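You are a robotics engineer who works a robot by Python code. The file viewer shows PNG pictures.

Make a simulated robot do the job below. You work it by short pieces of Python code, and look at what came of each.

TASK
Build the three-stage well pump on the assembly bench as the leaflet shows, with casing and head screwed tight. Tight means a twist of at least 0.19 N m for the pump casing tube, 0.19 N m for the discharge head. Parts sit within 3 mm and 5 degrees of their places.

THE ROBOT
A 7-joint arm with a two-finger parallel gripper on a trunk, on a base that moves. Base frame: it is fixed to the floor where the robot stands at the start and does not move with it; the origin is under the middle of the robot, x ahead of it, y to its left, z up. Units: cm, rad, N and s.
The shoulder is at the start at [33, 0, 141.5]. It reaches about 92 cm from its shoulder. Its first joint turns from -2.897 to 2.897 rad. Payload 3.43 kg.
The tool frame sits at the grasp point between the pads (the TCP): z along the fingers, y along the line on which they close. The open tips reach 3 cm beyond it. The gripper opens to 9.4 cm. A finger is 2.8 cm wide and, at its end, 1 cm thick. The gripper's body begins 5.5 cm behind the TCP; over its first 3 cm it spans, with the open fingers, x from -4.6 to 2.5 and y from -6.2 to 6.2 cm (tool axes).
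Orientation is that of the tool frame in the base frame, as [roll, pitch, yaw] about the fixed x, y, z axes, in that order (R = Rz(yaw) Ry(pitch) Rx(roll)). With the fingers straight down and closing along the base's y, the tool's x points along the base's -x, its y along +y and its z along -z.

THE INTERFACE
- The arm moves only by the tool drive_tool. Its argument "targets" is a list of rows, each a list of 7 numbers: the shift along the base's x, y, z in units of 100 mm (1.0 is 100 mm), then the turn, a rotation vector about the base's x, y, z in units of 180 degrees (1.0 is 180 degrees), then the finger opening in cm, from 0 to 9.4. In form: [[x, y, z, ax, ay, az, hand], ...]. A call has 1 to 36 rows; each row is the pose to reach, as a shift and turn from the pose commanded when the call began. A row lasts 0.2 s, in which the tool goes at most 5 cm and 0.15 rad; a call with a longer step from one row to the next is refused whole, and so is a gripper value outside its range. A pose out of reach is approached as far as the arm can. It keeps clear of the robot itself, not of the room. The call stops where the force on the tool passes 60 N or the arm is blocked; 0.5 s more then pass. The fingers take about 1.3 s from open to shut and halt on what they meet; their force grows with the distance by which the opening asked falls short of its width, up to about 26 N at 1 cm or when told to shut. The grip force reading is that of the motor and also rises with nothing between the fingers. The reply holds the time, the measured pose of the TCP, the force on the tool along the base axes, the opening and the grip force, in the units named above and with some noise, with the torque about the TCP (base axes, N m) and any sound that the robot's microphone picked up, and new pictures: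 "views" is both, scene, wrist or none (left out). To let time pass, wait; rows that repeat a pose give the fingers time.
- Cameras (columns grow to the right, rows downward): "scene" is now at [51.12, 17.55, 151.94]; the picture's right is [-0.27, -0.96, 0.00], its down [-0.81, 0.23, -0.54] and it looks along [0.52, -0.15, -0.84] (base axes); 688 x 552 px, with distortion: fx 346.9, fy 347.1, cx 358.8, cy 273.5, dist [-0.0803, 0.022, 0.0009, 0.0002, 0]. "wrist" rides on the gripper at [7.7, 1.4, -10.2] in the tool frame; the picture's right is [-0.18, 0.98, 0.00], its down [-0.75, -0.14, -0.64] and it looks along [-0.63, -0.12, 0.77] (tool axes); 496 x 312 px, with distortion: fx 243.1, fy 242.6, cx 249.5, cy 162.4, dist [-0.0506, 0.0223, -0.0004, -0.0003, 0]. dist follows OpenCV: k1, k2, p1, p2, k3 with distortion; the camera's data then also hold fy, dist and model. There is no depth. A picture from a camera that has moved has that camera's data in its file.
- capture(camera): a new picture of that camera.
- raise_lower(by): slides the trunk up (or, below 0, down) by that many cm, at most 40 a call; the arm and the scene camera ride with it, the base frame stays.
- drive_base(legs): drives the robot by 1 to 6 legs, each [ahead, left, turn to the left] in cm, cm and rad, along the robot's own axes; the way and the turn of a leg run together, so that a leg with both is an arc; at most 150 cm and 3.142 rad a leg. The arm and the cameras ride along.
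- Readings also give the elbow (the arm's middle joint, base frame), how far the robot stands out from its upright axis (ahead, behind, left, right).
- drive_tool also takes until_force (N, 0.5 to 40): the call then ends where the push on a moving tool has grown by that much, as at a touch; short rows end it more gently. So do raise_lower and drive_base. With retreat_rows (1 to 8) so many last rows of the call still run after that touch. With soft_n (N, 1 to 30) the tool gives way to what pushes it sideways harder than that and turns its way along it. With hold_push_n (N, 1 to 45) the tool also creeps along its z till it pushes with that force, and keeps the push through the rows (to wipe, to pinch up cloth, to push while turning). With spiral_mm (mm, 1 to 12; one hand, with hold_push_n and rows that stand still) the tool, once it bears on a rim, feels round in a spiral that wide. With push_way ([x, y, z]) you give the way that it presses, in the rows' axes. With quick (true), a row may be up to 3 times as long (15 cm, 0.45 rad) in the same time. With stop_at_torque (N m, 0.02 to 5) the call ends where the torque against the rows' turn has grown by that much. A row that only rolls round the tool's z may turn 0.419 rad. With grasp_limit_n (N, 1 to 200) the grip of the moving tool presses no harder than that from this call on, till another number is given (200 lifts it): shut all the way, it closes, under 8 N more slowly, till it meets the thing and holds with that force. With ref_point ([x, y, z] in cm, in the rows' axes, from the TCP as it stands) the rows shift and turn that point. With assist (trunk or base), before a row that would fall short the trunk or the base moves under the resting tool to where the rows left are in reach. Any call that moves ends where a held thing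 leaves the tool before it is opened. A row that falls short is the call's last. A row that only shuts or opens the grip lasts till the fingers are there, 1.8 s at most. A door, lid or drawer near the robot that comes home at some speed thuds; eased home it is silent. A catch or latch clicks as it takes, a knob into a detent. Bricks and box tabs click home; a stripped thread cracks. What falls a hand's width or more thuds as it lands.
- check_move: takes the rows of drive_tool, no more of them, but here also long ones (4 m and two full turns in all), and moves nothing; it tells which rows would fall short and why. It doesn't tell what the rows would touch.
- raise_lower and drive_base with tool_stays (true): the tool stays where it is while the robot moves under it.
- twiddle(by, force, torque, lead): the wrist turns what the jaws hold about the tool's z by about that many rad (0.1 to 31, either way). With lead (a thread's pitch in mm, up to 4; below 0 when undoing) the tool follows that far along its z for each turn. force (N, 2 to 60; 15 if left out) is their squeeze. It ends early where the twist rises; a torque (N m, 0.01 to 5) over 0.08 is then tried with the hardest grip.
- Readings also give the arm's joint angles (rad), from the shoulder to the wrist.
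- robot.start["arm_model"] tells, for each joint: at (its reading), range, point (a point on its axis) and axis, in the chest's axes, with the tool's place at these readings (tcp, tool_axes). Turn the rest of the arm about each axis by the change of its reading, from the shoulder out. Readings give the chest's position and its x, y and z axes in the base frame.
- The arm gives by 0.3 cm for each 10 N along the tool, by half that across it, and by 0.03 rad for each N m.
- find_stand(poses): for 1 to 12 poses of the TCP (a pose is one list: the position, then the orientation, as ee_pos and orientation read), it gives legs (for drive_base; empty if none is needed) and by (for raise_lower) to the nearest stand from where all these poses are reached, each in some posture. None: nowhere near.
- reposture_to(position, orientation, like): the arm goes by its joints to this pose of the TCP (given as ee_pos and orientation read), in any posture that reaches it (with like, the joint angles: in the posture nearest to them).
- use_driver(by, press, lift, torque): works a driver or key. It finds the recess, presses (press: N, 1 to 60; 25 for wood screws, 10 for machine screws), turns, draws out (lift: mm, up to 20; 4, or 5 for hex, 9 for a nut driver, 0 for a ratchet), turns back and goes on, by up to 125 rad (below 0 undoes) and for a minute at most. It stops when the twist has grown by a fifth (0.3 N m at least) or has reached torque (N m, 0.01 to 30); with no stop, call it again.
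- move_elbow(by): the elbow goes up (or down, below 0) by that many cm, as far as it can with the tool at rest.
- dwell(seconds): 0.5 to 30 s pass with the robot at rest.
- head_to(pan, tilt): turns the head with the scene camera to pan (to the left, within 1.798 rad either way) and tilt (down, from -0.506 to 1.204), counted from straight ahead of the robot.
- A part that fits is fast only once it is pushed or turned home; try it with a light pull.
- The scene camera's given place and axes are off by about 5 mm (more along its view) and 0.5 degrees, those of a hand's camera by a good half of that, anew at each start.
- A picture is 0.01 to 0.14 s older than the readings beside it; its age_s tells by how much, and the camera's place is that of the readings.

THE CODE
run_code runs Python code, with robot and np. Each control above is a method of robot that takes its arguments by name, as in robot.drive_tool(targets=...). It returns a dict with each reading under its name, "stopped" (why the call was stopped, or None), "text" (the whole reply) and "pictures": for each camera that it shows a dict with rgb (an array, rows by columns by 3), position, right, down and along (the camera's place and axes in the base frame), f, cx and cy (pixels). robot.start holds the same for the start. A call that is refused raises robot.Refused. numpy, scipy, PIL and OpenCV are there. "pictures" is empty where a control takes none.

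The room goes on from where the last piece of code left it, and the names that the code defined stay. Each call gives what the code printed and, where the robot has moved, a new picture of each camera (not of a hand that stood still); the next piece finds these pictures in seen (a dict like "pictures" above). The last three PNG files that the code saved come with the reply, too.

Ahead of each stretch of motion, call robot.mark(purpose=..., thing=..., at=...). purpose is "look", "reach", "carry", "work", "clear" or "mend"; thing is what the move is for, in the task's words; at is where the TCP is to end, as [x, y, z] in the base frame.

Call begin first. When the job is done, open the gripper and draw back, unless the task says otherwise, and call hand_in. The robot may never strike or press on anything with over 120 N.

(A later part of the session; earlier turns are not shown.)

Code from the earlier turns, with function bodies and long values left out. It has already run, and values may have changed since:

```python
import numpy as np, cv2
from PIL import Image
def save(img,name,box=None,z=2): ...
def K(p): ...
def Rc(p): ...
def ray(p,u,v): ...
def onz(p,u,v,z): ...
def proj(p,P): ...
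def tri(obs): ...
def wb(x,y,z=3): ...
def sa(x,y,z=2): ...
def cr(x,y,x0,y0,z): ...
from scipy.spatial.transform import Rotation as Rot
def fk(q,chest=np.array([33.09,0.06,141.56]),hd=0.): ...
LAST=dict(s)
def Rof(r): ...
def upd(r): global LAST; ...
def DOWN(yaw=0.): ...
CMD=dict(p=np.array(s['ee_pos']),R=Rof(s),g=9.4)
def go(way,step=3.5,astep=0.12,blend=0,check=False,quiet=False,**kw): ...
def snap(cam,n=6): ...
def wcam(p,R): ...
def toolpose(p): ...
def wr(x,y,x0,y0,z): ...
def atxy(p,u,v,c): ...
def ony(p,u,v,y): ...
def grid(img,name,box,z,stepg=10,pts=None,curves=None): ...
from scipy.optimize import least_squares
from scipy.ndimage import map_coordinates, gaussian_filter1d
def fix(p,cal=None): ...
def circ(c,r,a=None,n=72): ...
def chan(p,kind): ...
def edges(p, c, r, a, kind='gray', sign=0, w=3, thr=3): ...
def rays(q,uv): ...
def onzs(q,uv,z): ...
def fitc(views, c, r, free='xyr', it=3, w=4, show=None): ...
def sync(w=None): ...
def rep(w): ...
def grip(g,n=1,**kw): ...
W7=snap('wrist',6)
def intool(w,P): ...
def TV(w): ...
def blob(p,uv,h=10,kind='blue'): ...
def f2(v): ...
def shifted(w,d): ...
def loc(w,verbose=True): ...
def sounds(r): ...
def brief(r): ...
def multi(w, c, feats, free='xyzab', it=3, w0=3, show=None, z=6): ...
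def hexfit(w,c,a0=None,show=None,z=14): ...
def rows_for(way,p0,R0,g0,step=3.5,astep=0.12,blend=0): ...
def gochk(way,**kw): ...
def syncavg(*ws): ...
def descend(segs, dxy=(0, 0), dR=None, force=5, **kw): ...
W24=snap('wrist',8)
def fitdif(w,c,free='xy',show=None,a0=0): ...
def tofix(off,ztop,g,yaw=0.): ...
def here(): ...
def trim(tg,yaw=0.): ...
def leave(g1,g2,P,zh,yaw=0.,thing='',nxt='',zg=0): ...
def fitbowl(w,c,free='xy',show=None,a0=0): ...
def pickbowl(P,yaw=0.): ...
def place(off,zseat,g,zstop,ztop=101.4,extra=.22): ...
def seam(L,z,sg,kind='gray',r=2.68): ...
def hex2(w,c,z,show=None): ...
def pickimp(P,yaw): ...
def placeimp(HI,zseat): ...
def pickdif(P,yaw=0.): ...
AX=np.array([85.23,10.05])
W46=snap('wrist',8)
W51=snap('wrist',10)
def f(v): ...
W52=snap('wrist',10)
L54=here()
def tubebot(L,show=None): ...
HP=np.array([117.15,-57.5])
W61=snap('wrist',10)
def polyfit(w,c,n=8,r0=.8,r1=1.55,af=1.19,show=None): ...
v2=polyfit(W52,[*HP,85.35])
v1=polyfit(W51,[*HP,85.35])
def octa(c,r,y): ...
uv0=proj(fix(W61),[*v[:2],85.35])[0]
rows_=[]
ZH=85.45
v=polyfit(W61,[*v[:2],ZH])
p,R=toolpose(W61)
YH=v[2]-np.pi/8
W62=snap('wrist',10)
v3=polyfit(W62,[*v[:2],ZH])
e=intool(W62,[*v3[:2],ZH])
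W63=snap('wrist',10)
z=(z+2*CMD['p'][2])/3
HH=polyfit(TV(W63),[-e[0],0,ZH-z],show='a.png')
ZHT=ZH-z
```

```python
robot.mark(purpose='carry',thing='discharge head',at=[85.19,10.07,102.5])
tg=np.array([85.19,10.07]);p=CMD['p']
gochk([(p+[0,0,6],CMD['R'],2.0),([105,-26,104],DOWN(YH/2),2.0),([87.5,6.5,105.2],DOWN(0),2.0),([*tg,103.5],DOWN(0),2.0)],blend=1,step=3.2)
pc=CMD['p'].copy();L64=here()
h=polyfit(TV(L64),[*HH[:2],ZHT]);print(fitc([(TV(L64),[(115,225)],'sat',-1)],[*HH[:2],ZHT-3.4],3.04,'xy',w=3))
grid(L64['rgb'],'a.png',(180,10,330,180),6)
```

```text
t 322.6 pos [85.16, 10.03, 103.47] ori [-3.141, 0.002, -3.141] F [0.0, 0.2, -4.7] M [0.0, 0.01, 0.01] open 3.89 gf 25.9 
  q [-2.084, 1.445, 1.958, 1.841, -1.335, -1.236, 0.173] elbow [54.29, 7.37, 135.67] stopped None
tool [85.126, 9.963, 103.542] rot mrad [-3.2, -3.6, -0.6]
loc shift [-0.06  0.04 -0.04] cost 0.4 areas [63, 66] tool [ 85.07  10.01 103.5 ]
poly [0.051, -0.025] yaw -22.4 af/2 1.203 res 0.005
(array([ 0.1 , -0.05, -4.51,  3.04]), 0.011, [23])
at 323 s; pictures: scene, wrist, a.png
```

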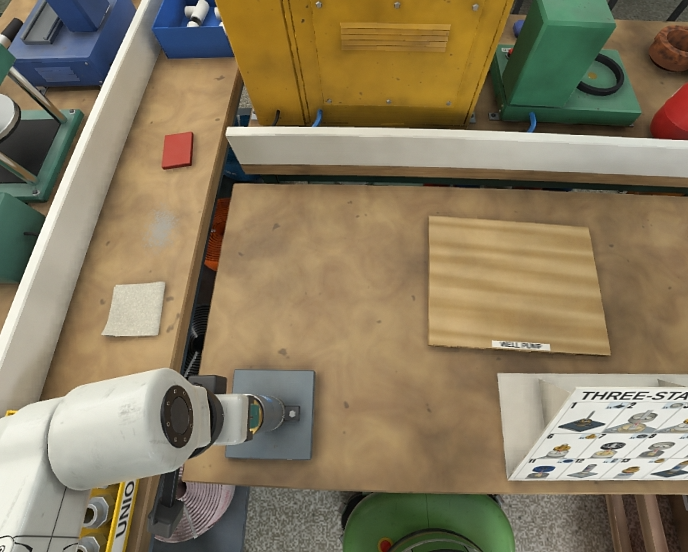

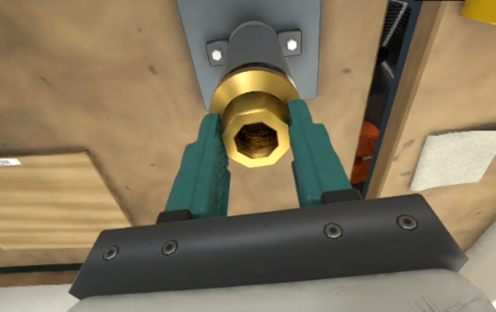

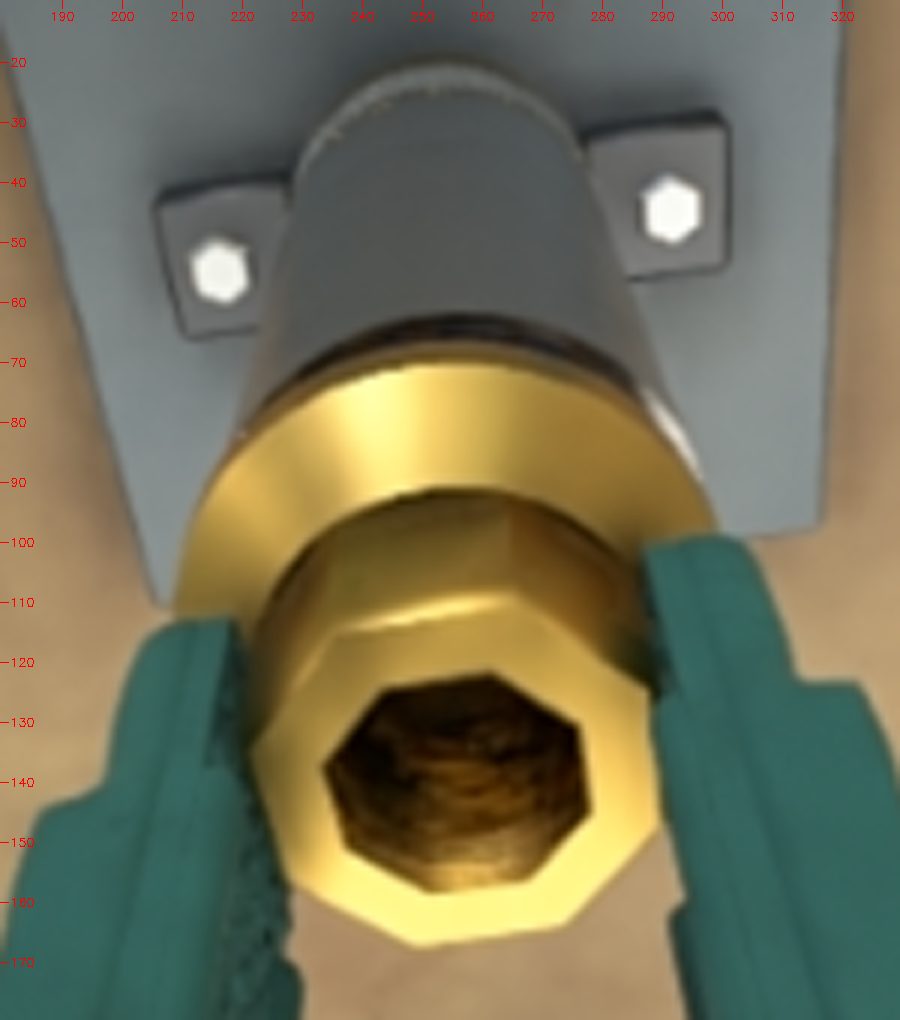

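```python
descend([(-.4,.2),(-1.7,.12)],(0.08,.07),force=7)
L65=here();h=polyfit(TV(L65),[*HH[:2],ZHT])
grid(L65['rgb'],'a.png',(180,10,330,180),6)
S65=snap('scene',6);grid(S65['rgb'],'b.png',(210,375,310,455),10)
print([l for l in LAST['text'].split('\n') if 'allow' in l])
```

```text
t 325.1 pos [85.22, 10.08, 102.3] ori [-3.138, 0.005, -3.14] F [2.7, -1.4, -5.1] M [0.01, -0.05, -0.01] open 3.89 gf 26.3 
  q [-2.073, 1.435, 1.977, 1.82, -1.326, -1.213, 0.176] elbow [54.64, 7.51, 134.8] stopped stopped in row 10: the force on the tool changed by as much as was asked; the commanded pose now lies on the row's line, as far along as the tool got
  >> ["stopped in row 10: the force on the tool changed by as much as was asked; the commanded pose now lies on the row's line, as far along as the tool got"]
tool [85.384, 10.037, 102.393] rot mrad [-2.4, -5.1, 1.4]
loc shift [-0.08 -0.   -0.03] cost 0.4 areas [66, 71] tool [ 85.3   10.03 102.36]
poly [0.076, -0.022] yaw -22.2 af/2 1.195 res 0.006
["joints allow a turn about the tool's z of: [2.793, -3.665]"]
at 325 s; pictures: scene, wrist, a.png, b.png
```

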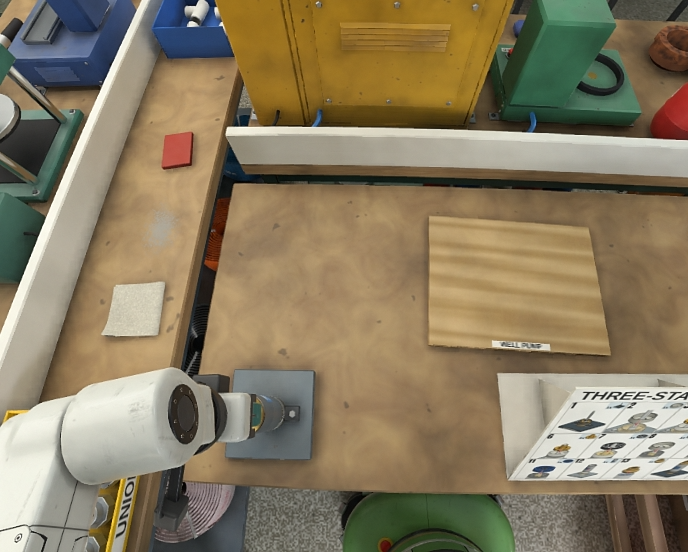

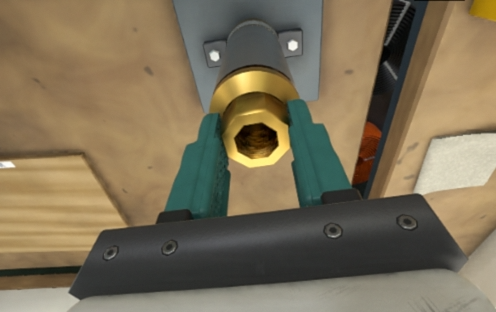

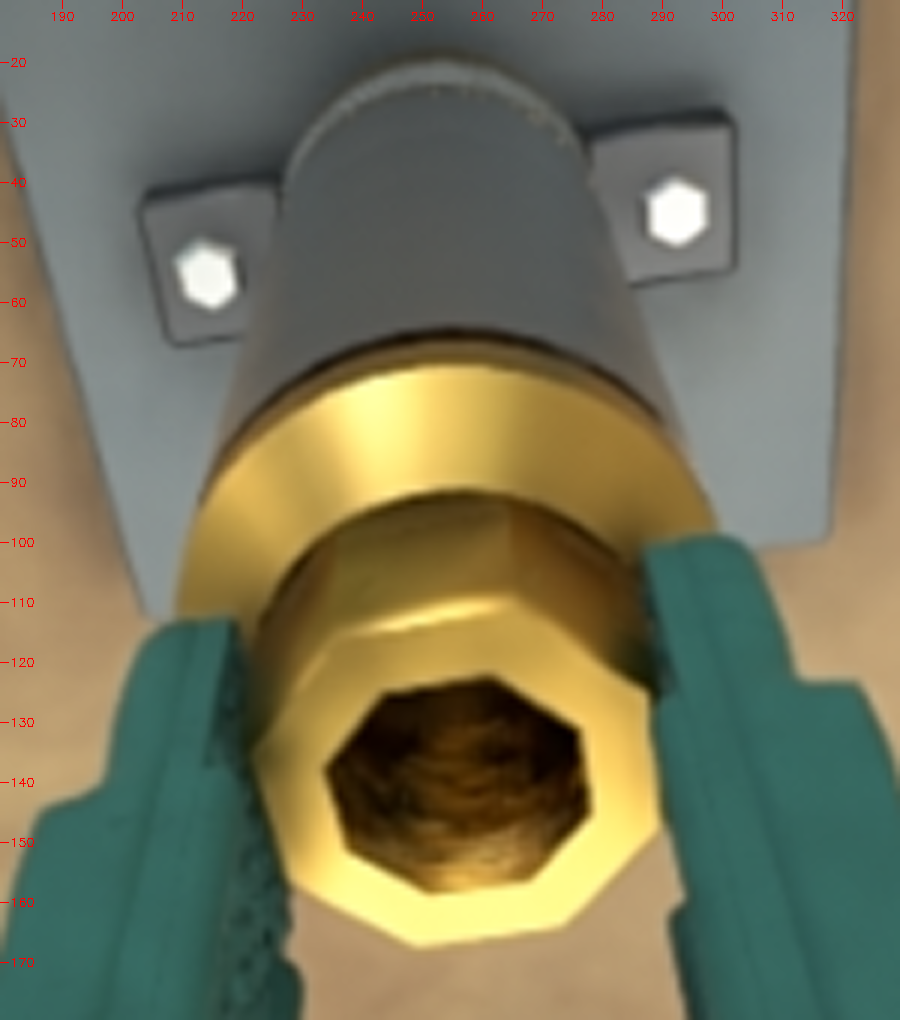

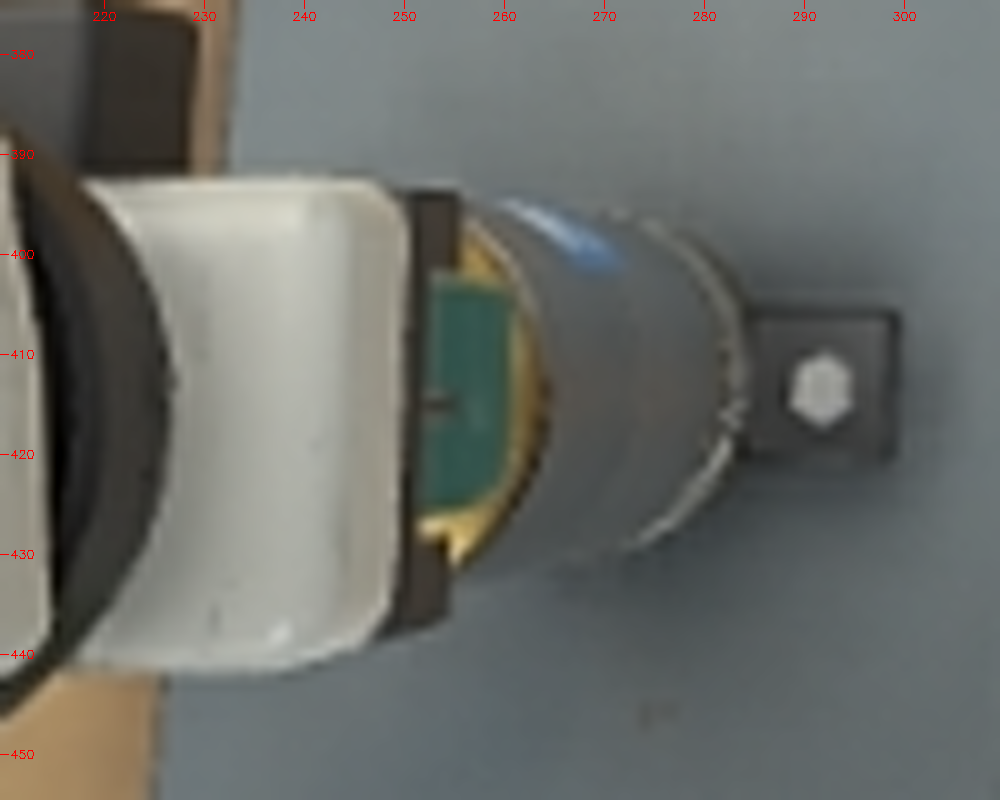

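```python
robot.mark(purpose='work',thing='discharge head',at=[85.25,10.05,101.9])
fr=[.12,.33,.55,.77,.93,1]
rows=[[0,-.001*f_,-.009*f_,0,0,-1.57*f_/np.pi,2.0] for f_ in fr]
r=upd(robot.drive_tool(targets=rows,stop_at_torque=.2));brief(r)
assert not r['stopped'] and abs(r['moment'][2])<.15
w=snap('wrist',8);polyfit(TV(w),[*HH[:2],ZHT])
r=upd(robot.twiddle(by=6.3,force=20,torque=0.3,lead=2));brief(r)
W66=snap('wrist',8);rep(W66)
def headz(w,z0=-1.3,show=None):
    z=z0;c=[0.06,0]
    for i in range(3):
        h=polyfit(TV(w),[*c,z],show=show);q=fix(TV(w));P=np.array([*h[:2],z]);P=q['position']+(P-q['position'])*1.203/h[3];c,z=P[:2],P[2]
    print('head top in tool',P,'z if on axis',atxy(q,*proj(q,P)[0],[0.06,0])[2]);return P
headz(W66,show='a.png')
```

```text
t 326.7 pos [85.18, 9.99, 102.25] ori [3.142, 0.009, 1.578] F [-0.3, -5.0, -8.0] M [0.1, -0.06, 0.04] open 3.89 gf 26.2 
  q [-2.021, 1.525, 2.068, 1.813, -1.398, -1.103, 1.716] elbow [55.87, 8.25, 138.15] stopped None
poly [0.078, -0.024] yaw -22.4 af/2 1.199 res 0.006
t 345.3 pos [85.24, 10.08, 102.63] ori [-3.136, 0.003, 1.557] F [0.6, -0.6, 1.0] M [-0.02, -0.06, 0.02] open 5.88 gf 0.0 
  q [-2.119, 1.325, 1.878, 1.824, -1.25, -1.351, 1.803] elbow [53.94, 6.14, 131.31] stopped None
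  >> ['mean force: [-0.37, 0.57, -0.37]', 'fingers rolled: 6.301', 'strokes: 3']
tool [85.289, 10.114, 102.651] rot mrad [-7.9, 1.4, -1587.8]
poly [-0.003, -0.004] yaw 22.2 af/2 1.17 res 0.006
poly [0.219, -0.034] yaw 22.2 af/2 1.203 res 0.007
poly [0.22, -0.034] yaw 22.1 af/2 1.203 res 0.007
head top in tool [ 0.22 -0.03 -1.63] z if on axis -1.3874802318342692
at 345 s; pictures: scene, wrist, a.png
```

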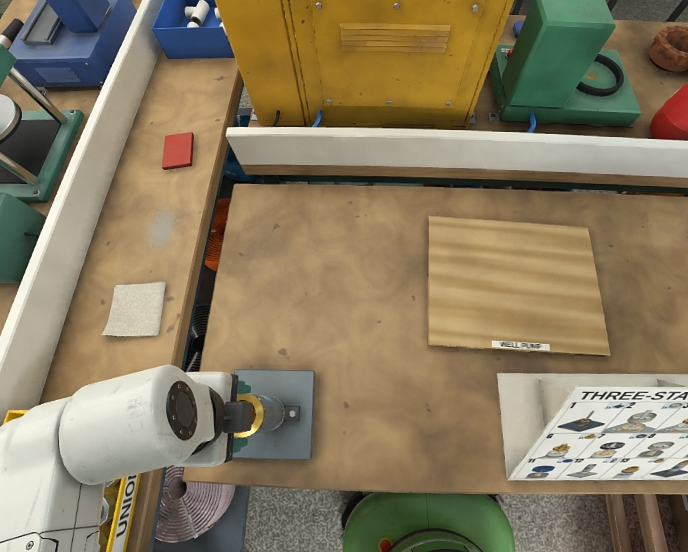

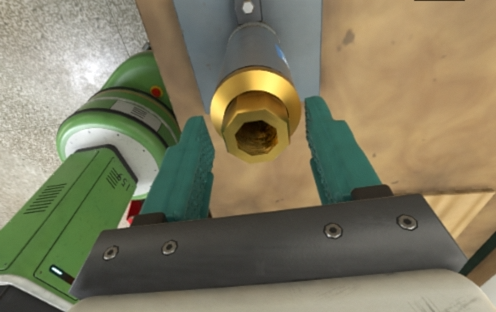

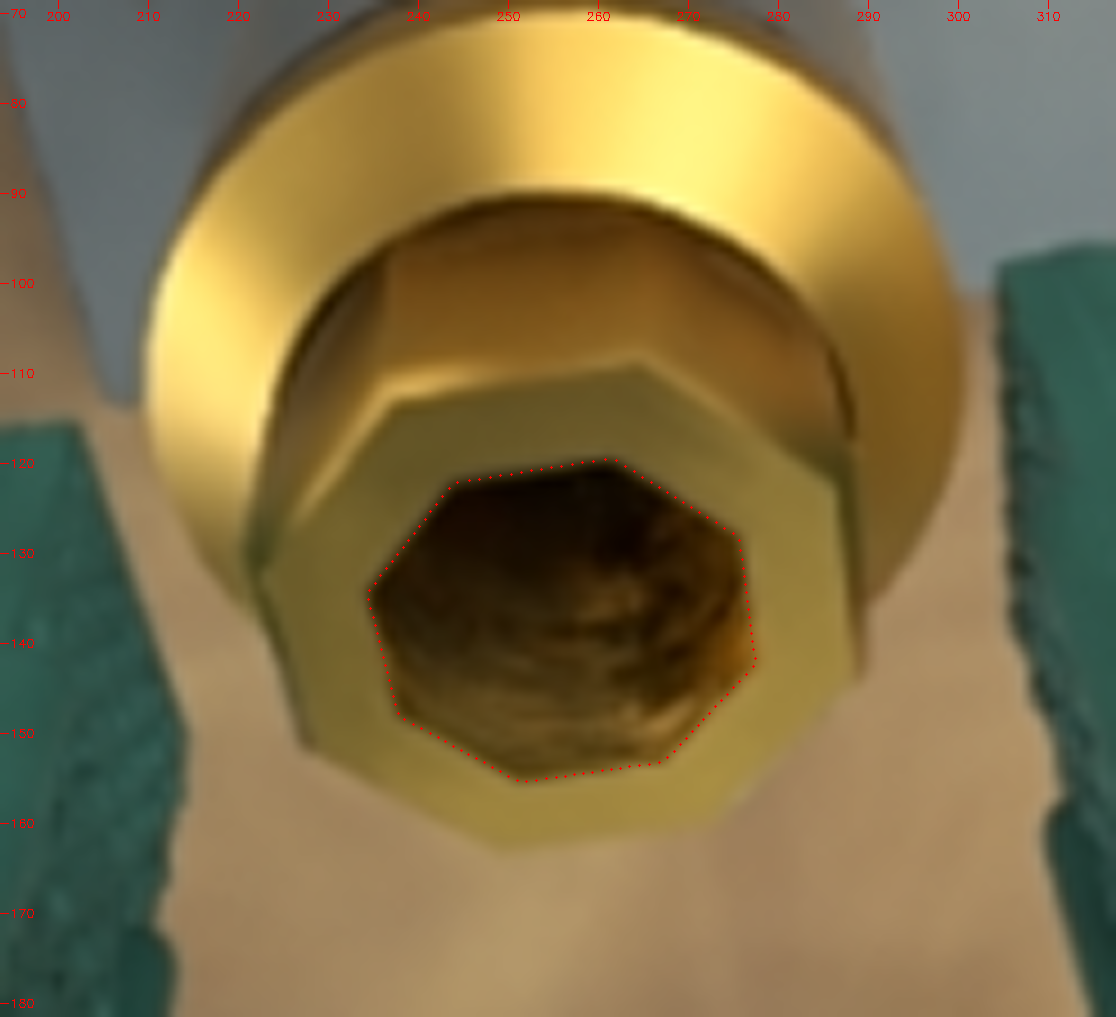

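```python
syncavg(W66);CMD['g']=5.88
descend([(-.5,.25)],(-.02,-.05),force=4)
r=upd(robot.twiddle(by=14,force=20,torque=0.3,lead=2));brief(r)
W67=snap('wrist',8);rep(W67)
headz(W67,-1.7)
grid(W67['rgb'],'a.png',(180,0,330,180),6)
S67=snap('scene',6);grid(S67['rgb'],'b.png',(210,375,310,455),10)
```

```text
t 346.2 pos [85.05, 10.07, 102.15] ori [-3.136, 0.003, 1.557] F [0.9, 0.6, 0.0] M [0.02, 0.01, 0.02] open 5.88 gf 0.0 
  q [-2.121, 1.318, 1.885, 1.82, -1.241, -1.344, 1.805] elbow [53.42, 6.04, 131.61] stopped None
t 388.3 pos [85.1, 10.01, 103.58] ori [3.14, -0.012, -1.479] F [0.5, -0.4, -0.2] M [0.0, 0.03, -0.03] open 5.88 gf 0.0 
  q [-2.204, 0.648, 1.274, 1.897, -0.703, -2.016, -1.009] elbow [58.25, -5.76, 113.05] stopped the twist at the wrist rose to the torque asked for
  >> ['mean force: [-0.07, 0.1, -0.2]', 'fingers rolled: 10.786', 'strokes: 6', 'stopped: the twist at the wrist rose to the torque asked for']
tool [85.232, 10.095, 103.624] rot mrad [-10.0, 11.8, 1662.7]
poly [0.124, 0.201] yaw -19.9 af/2 1.163 res 0.119
poly [0.391, 0.289] yaw -18.6 af/2 1.201 res 0.137
poly [0.404, 0.296] yaw -17.5 af/2 1.202 res 0.139
head top in tool [ 0.41  0.3  -2.14] z if on axis -1.6569201510904499
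at 388 s; pictures: scene, wrist, a.png, b.png
```

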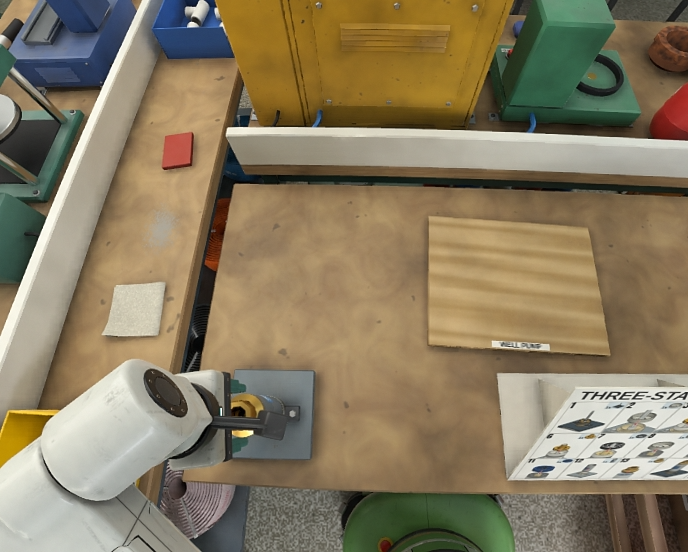

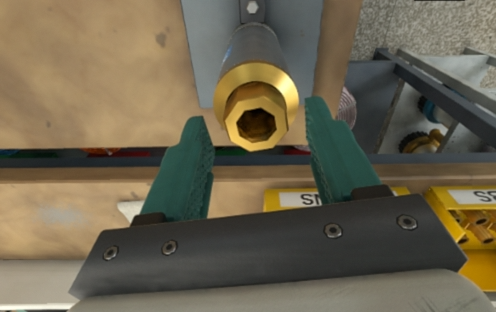

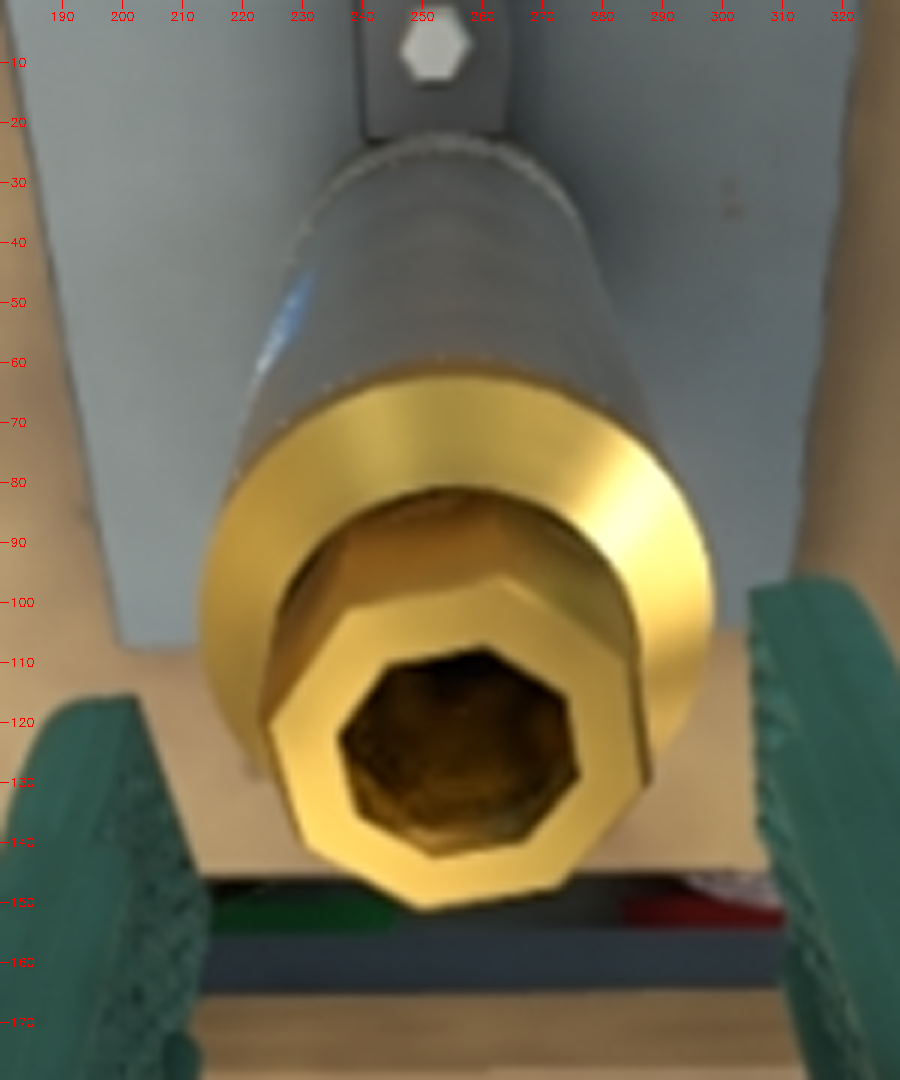

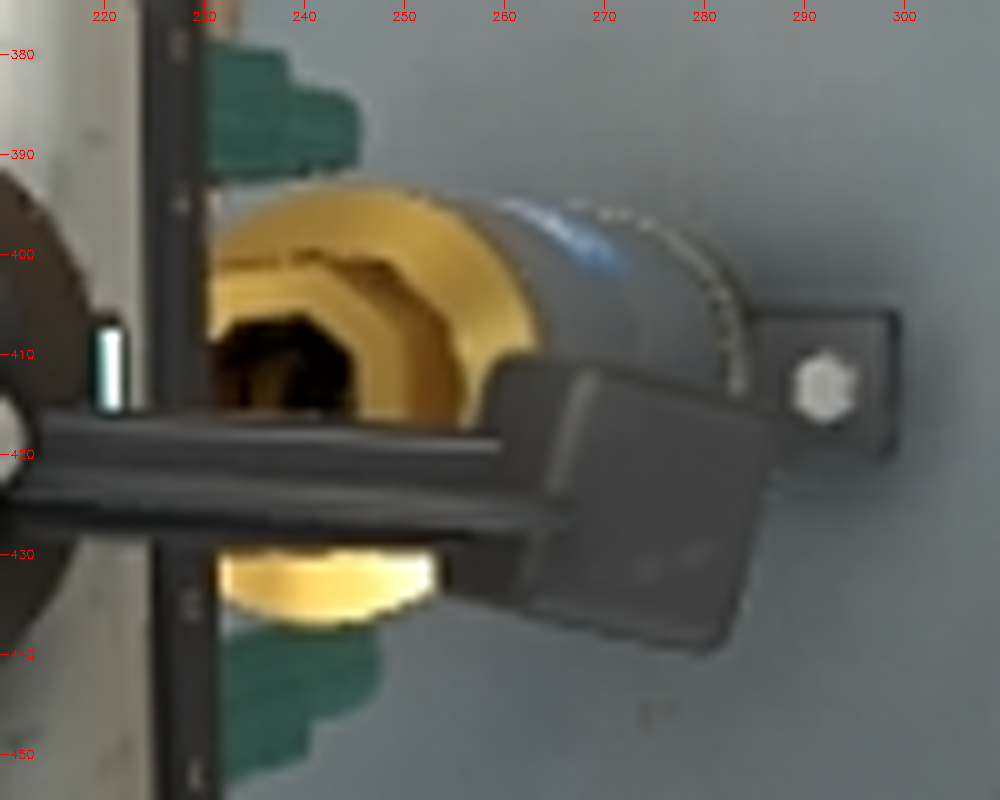

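```python
P=headz(W67,-2.7,show='a.png')
p,R=toolpose(W67);print(p,p[2]+P[2])
h=polyfit(TV(W67),P);print(np.degrees(h[2]))
print(multi(TV(W67),P,[(-2.8,3.04,[(110,235)],'gray',-1),(-2.05,2.12,[(115,230)],'gray',1)],'xyz'))
print(LAST['text'])
```

```text
poly [0.023, 0.013] yaw -21.9 af/2 1.184 res 0.004
poly [0.152, -0.004] yaw -21.8 af/2 1.203 res 0.004
poly [0.151, -0.004] yaw -21.8 af/2 1.203 res 0.005
head top in tool [ 0.15 -0.   -2.91] z if on axis -2.7604920362128986
[ 85.23  10.1  103.62] 100.71290876529768
poly [0.151, -0.004] yaw -21.8 af/2 1.203 res 0.004
-21.837989486462146
([0.18, 0.0, -2.94], [0.0, 0.0], 0.007, [30, 29])
time_s: 388.3
ee_pos: [85.1, 10.01, 103.58]
orientation: [3.14, -0.012, -1.479]
wrist_force: [0.5, -0.4, -0.2]
mean force: [-0.07, 0.1, -0.2]
moment: [0.0, 0.03, -0.03]
opening: 5.88
gripper_force: 0.0
joint angles: [-2.204, 0.648, 1.274, 1.897, -0.703, -2.016, -1.009]
elbow: [58.25, -5.76, 113.05]
trunk travel left (down, up): [-61.3, -0.3]
robot x, y, heading: [35.55, -26.0, -0.004]
stands out: [54.1, 45.0, 47.3, 34.4]
chest position: [68.93, -26.25, 141.73]
chest axes: [[1.0, -0.0028, -0.0001], [0.0028, 1.0, -0.0001], [0.0001, 0.0001, 1.0]]
head pan, tilt: [-0.051, 1.201]
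fingers rolled: 10.786
strokes: 6
stopped: the twist at the wrist rose to the torque asked for
at 388 s; pictures: a.png
```

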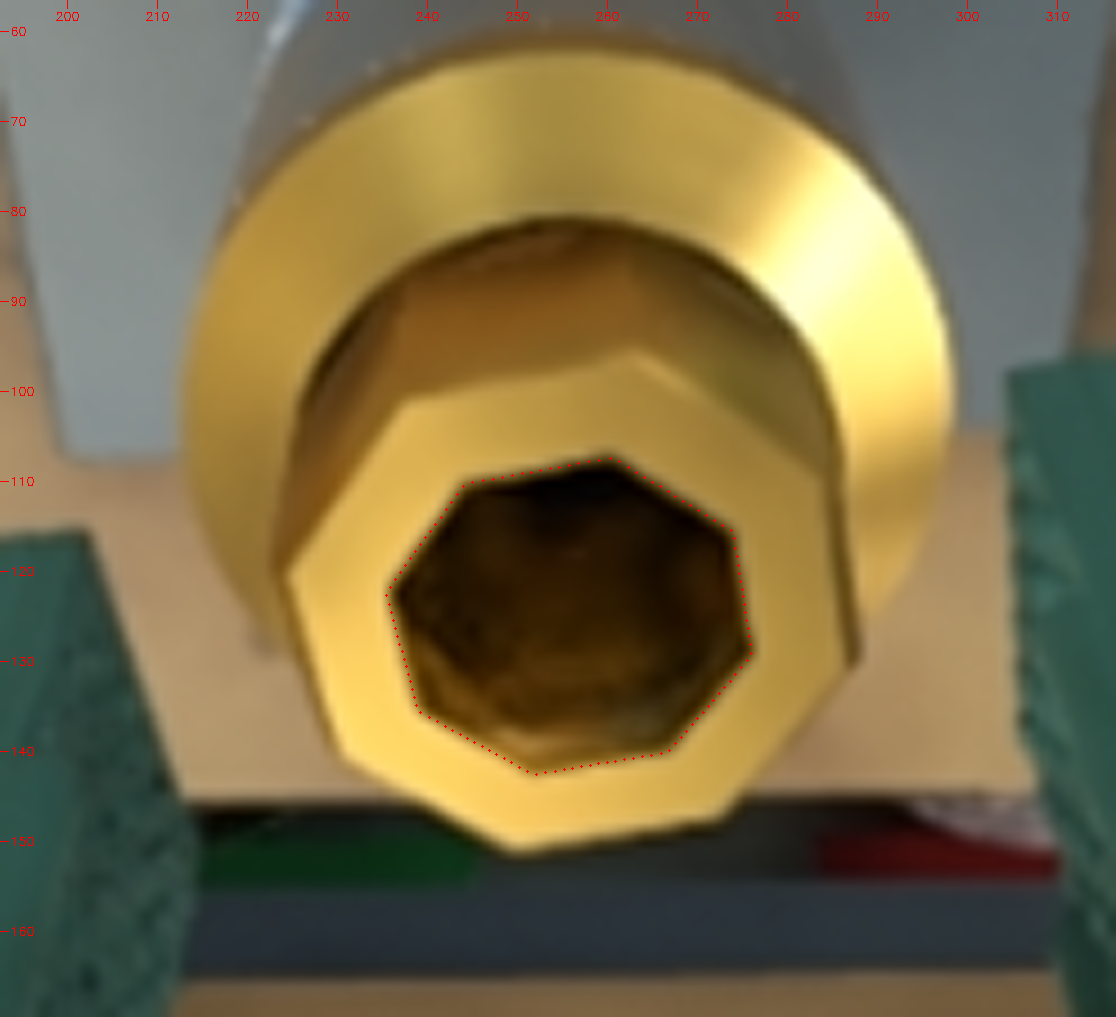

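```python
robot.mark(purpose='work',thing='discharge head',at=[85.2,10.05,102.0])
r=upd(robot.move_elbow(by=17));brief(r)
w=snap('wrist',8);rep(w);syncavg(w);P=headz(w,-2.9);h=polyfit(TV(w),P)
p,R=toolpose(w);yaw=(R*DOWN(0).inv()).as_rotvec()[2]
oct0=np.degrees(yaw+h[2])%45;print('octagon world',oct0)
off=Rot.from_euler('z',yaw).apply([P[0]-.1,P[1]+.02,0])[:2];print(off)
assert np.linalg.norm(off)<.4 and -3.4<P[2]<-2.3
dy=(h[2]+np.pi/8+np.pi/8)%(np.pi/4)-np.pi/8
descend([(P[2]+1.3,.4)],tuple(off),dR=(DOWN(yaw+dy)*CMD['R'].inv()).as_rotvec(),force=4);assert not LAST['stopped']
grip(2.0,grasp_limit_n=20)
W68=snap('wrist',8);rep(W68);P=headz(W68,-1.3);h=polyfit(TV(W68),P);print('octagon world',np.degrees((toolpose(W68)[1]*DOWN(0).inv()).as_rotvec()[2]+h[2])%45)
```

```text
t 390.0 pos [85.28, 10.16, 103.87] ori [3.139, -0.012, -1.479] F [0.8, 0.0, 0.3] M [-0.01, 0.02, 0.0] open 5.88 gf 0.0 
  q [-2.147, 1.267, 1.798, 1.836, -1.229, -1.447, -1.414] elbow [53.0, 5.26, 129.58] stopped None
tool [85.211, 10.12, 103.991] rot mrad [-7.0, 10.9, 1662.3]
poly [0.01, 0.008] yaw -21.8 af/2 1.183 res 0.005
poly [0.143, -0.009] yaw -21.9 af/2 1.203 res 0.004
poly [0.142, -0.009] yaw -21.9 af/2 1.203 res 0.004
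head top in tool [ 0.14 -0.01 -3.12] z if on axis -2.9831846855588857
poly [0.143, -0.009] yaw -21.9 af/2 1.203 res 0.004
octagon world 28.34269036781646
[-0.01  0.04]
t 392.0 pos [85.11, 10.17, 101.91] ori [-3.139, -0.006, -1.469] F [-0.3, -0.2, -0.5] M [-0.02, 0.0, 0.02] open 5.88 gf 0.1 
  q [-2.15, 1.236, 1.82, 1.812, -1.187, -1.424, -1.408] elbow [53.21, 4.5, 128.54] stopped None
t 393.4 pos [85.12, 10.08, 101.82] ori [-3.141, -0.006, -1.469] F [0.1, -0.6, -0.1] M [-0.01, 0.0, 0.02] open 3.86 gf 18.4 
  q [-2.15, 1.234, 1.822, 1.813, -1.187, -1.424, -1.41] elbow [53.21, 4.5, 128.54] stopped None
  >> ['mean force: [-0.11, -0.15, -0.14]']
tool [85.234, 10.061, 101.811] rot mrad [-3.4, 4.5, 1671.5]
poly [0.28, -0.044] yaw -22.0 af/2 1.229 res 0.005
poly [0.112, -0.022] yaw -22.1 af/2 1.203 res 0.005
poly [0.115, -0.022] yaw -22.1 af/2 1.203 res 0.005
head top in tool [ 0.12 -0.02 -1.07] z if on axis -0.980524939708106
poly [0.116, -0.022] yaw -22.1 af/2 1.203 res 0.005
octagon world 28.71023477248977
at 393 s; pictures: scene, wrist
```

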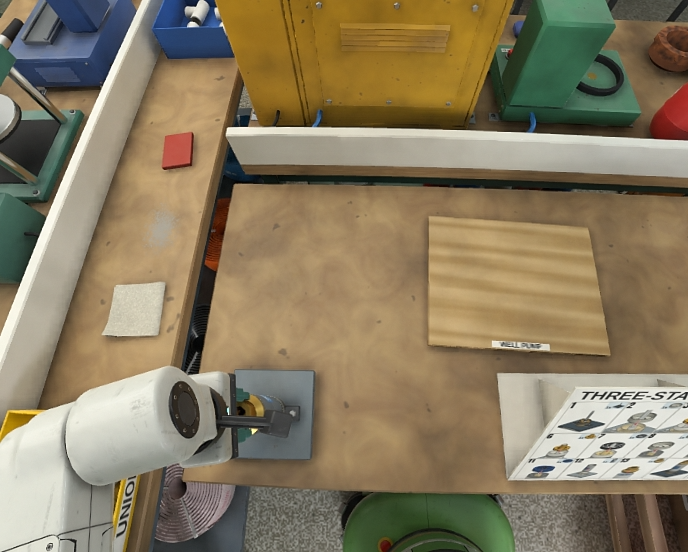

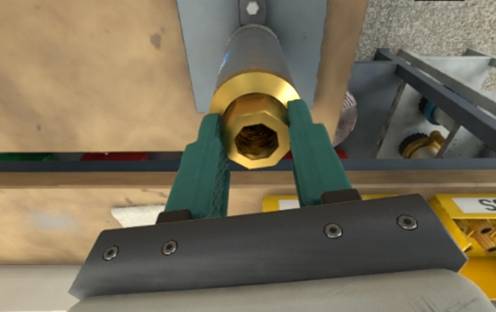

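```python
rows=[[0,0,0,0,0,-.007*(i+1)/np.pi,2.0] for i in range(24)]
r=upd(robot.drive_tool(targets=rows,stop_at_torque=.26));brief(r)
W69=snap('wrist',8);rep(W69);h=polyfit(TV(W69),P);print('octagon world',np.degrees((toolpose(W69)[1]*DOWN(0).inv()).as_rotvec()[2]+h[2])%45)
```

```text
t 394.6 pos [85.12, 10.09, 101.82] ori [3.139, -0.007, -1.474] F [-1.0, -1.0, 0.3] M [0.0, 0.01, -0.04] open 3.85 gf 18.4 
  q [-2.15, 1.234, 1.822, 1.813, -1.187, -1.424, -1.403] elbow [53.21, 4.5, 128.54] stopped stopped in row 4: the torque grew by the amount asked; the commanded pose is now the measured one
  >> ['stopped in row 4: the torque grew by the amount asked; the commanded pose is now the measured one']
tool [85.24, 10.142, 101.927] rot mrad [-4.2, 4.5, 1666.3]
poly [0.114, -0.022] yaw -22.1 af/2 1.203 res 0.005
octagon world 28.41938252001698
at 395 s; pictures: scene, wrist
```

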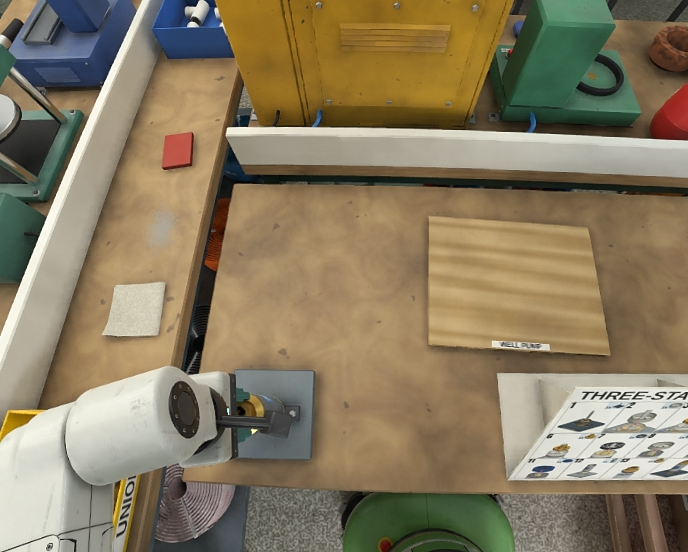

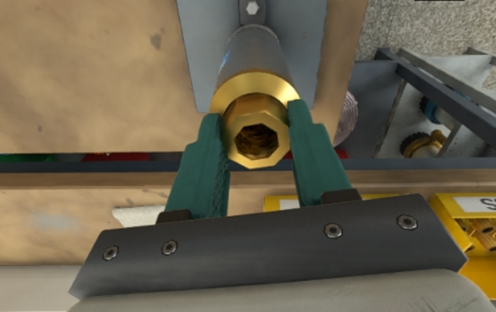

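```python
syncavg(W69)
robot.mark(purpose='clear',thing='discharge head',at=[96,-4,112])
grip(6.0)
p=CMD['p'];R=CMD['R']
gochk([(p+[0,0,5],R,9.4),([96,-4,112],DOWN(2.1),9.4)],step=3,blend=.7)
W70=snap('wrist',8);S70=snap('scene',8)
m=proj(fix(W70),[*AX,92])[0];grid(W70['rgb'],'a.png',(m[0]-70,m[1]-70,m[0]+70,m[1]+70),7)
grid(S70['rgb'],'b.png',(205,360,325,470),8)
```

```text
t 396.0 pos [85.06, 10.13, 102.3] ori [3.14, -0.007, -1.474] F [0.7, -1.0, -0.8] M [0.0, 0.03, 0.0] open 5.97 gf 0.1 
  q [-2.15, 1.239, 1.813, 1.819, -1.194, -1.431, -1.405] elbow [53.02, 4.88, 128.59] stopped None
  >> ['mean force: [-0.05, -0.33, 0.06]']
t 399.5 pos [96.09, -4.08, 112.13] ori [3.139, 0.004, -1.038] F [0.3, -0.7, 0.6] M [-0.02, 0.03, -0.03] open 9.36 gf 0.0 
  q [-1.773, 1.225, 1.6, 2.098, -1.253, -1.721, -2.412] elbow [65.83, 8.96, 128.95] stopped None
at 399 s; pictures: scene, wrist, a.png, b.png
```

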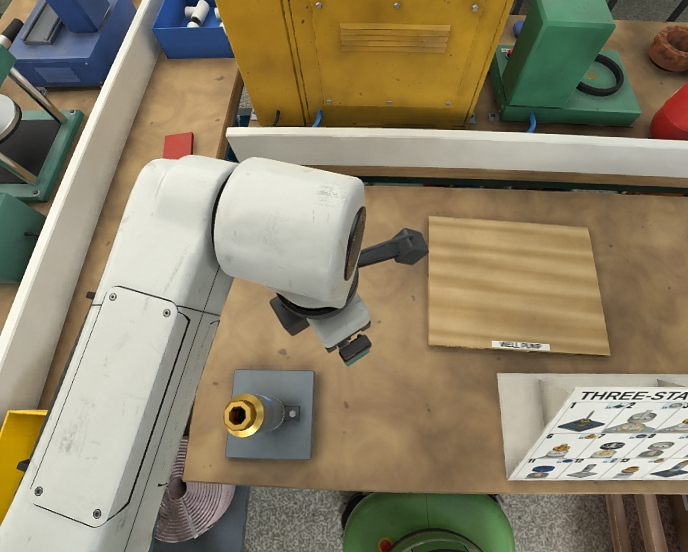

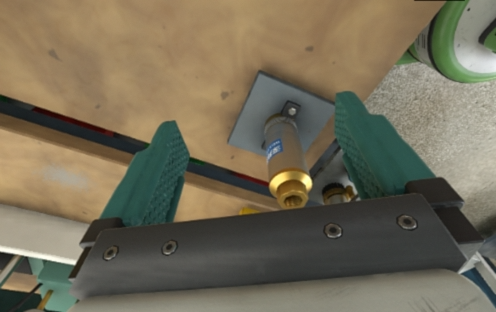

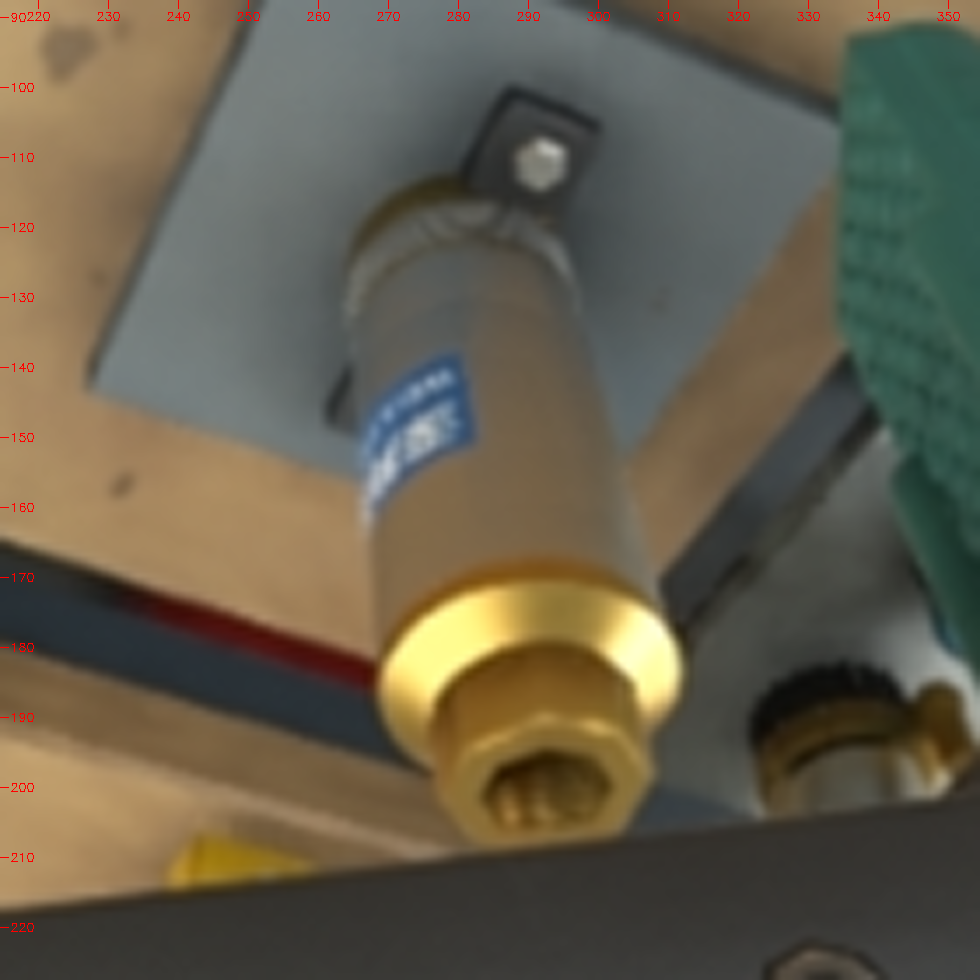

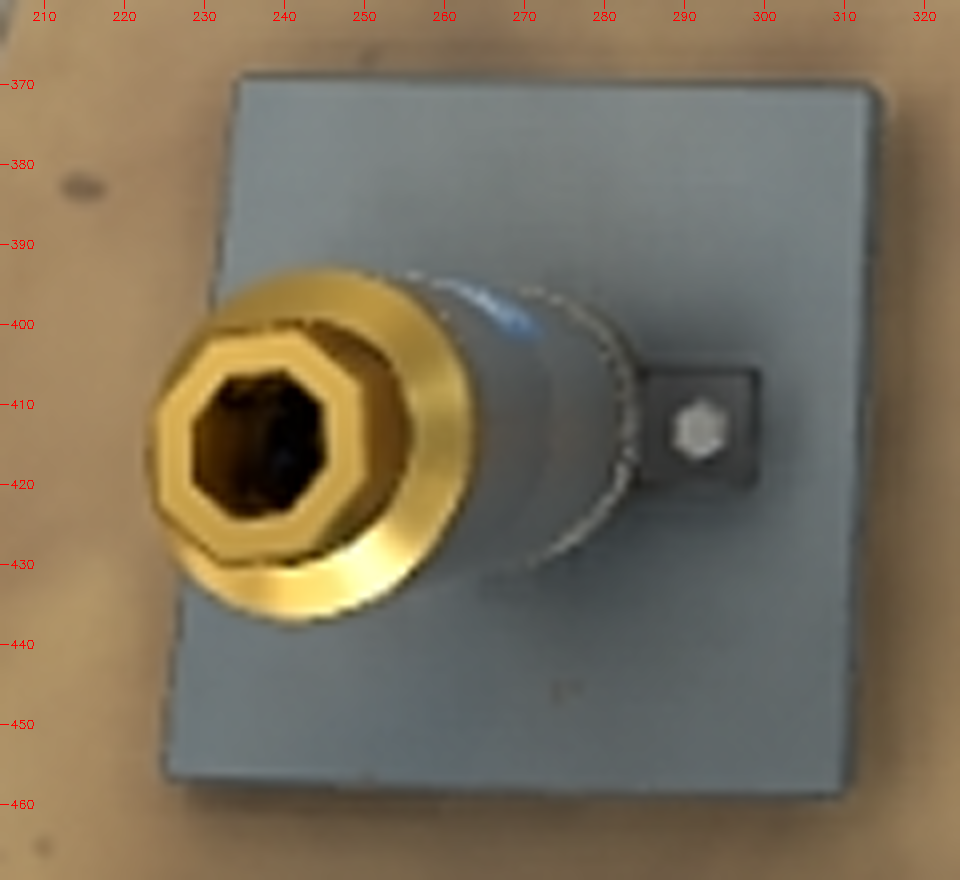

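Request:
hand_in()

```text
Handed in.
```

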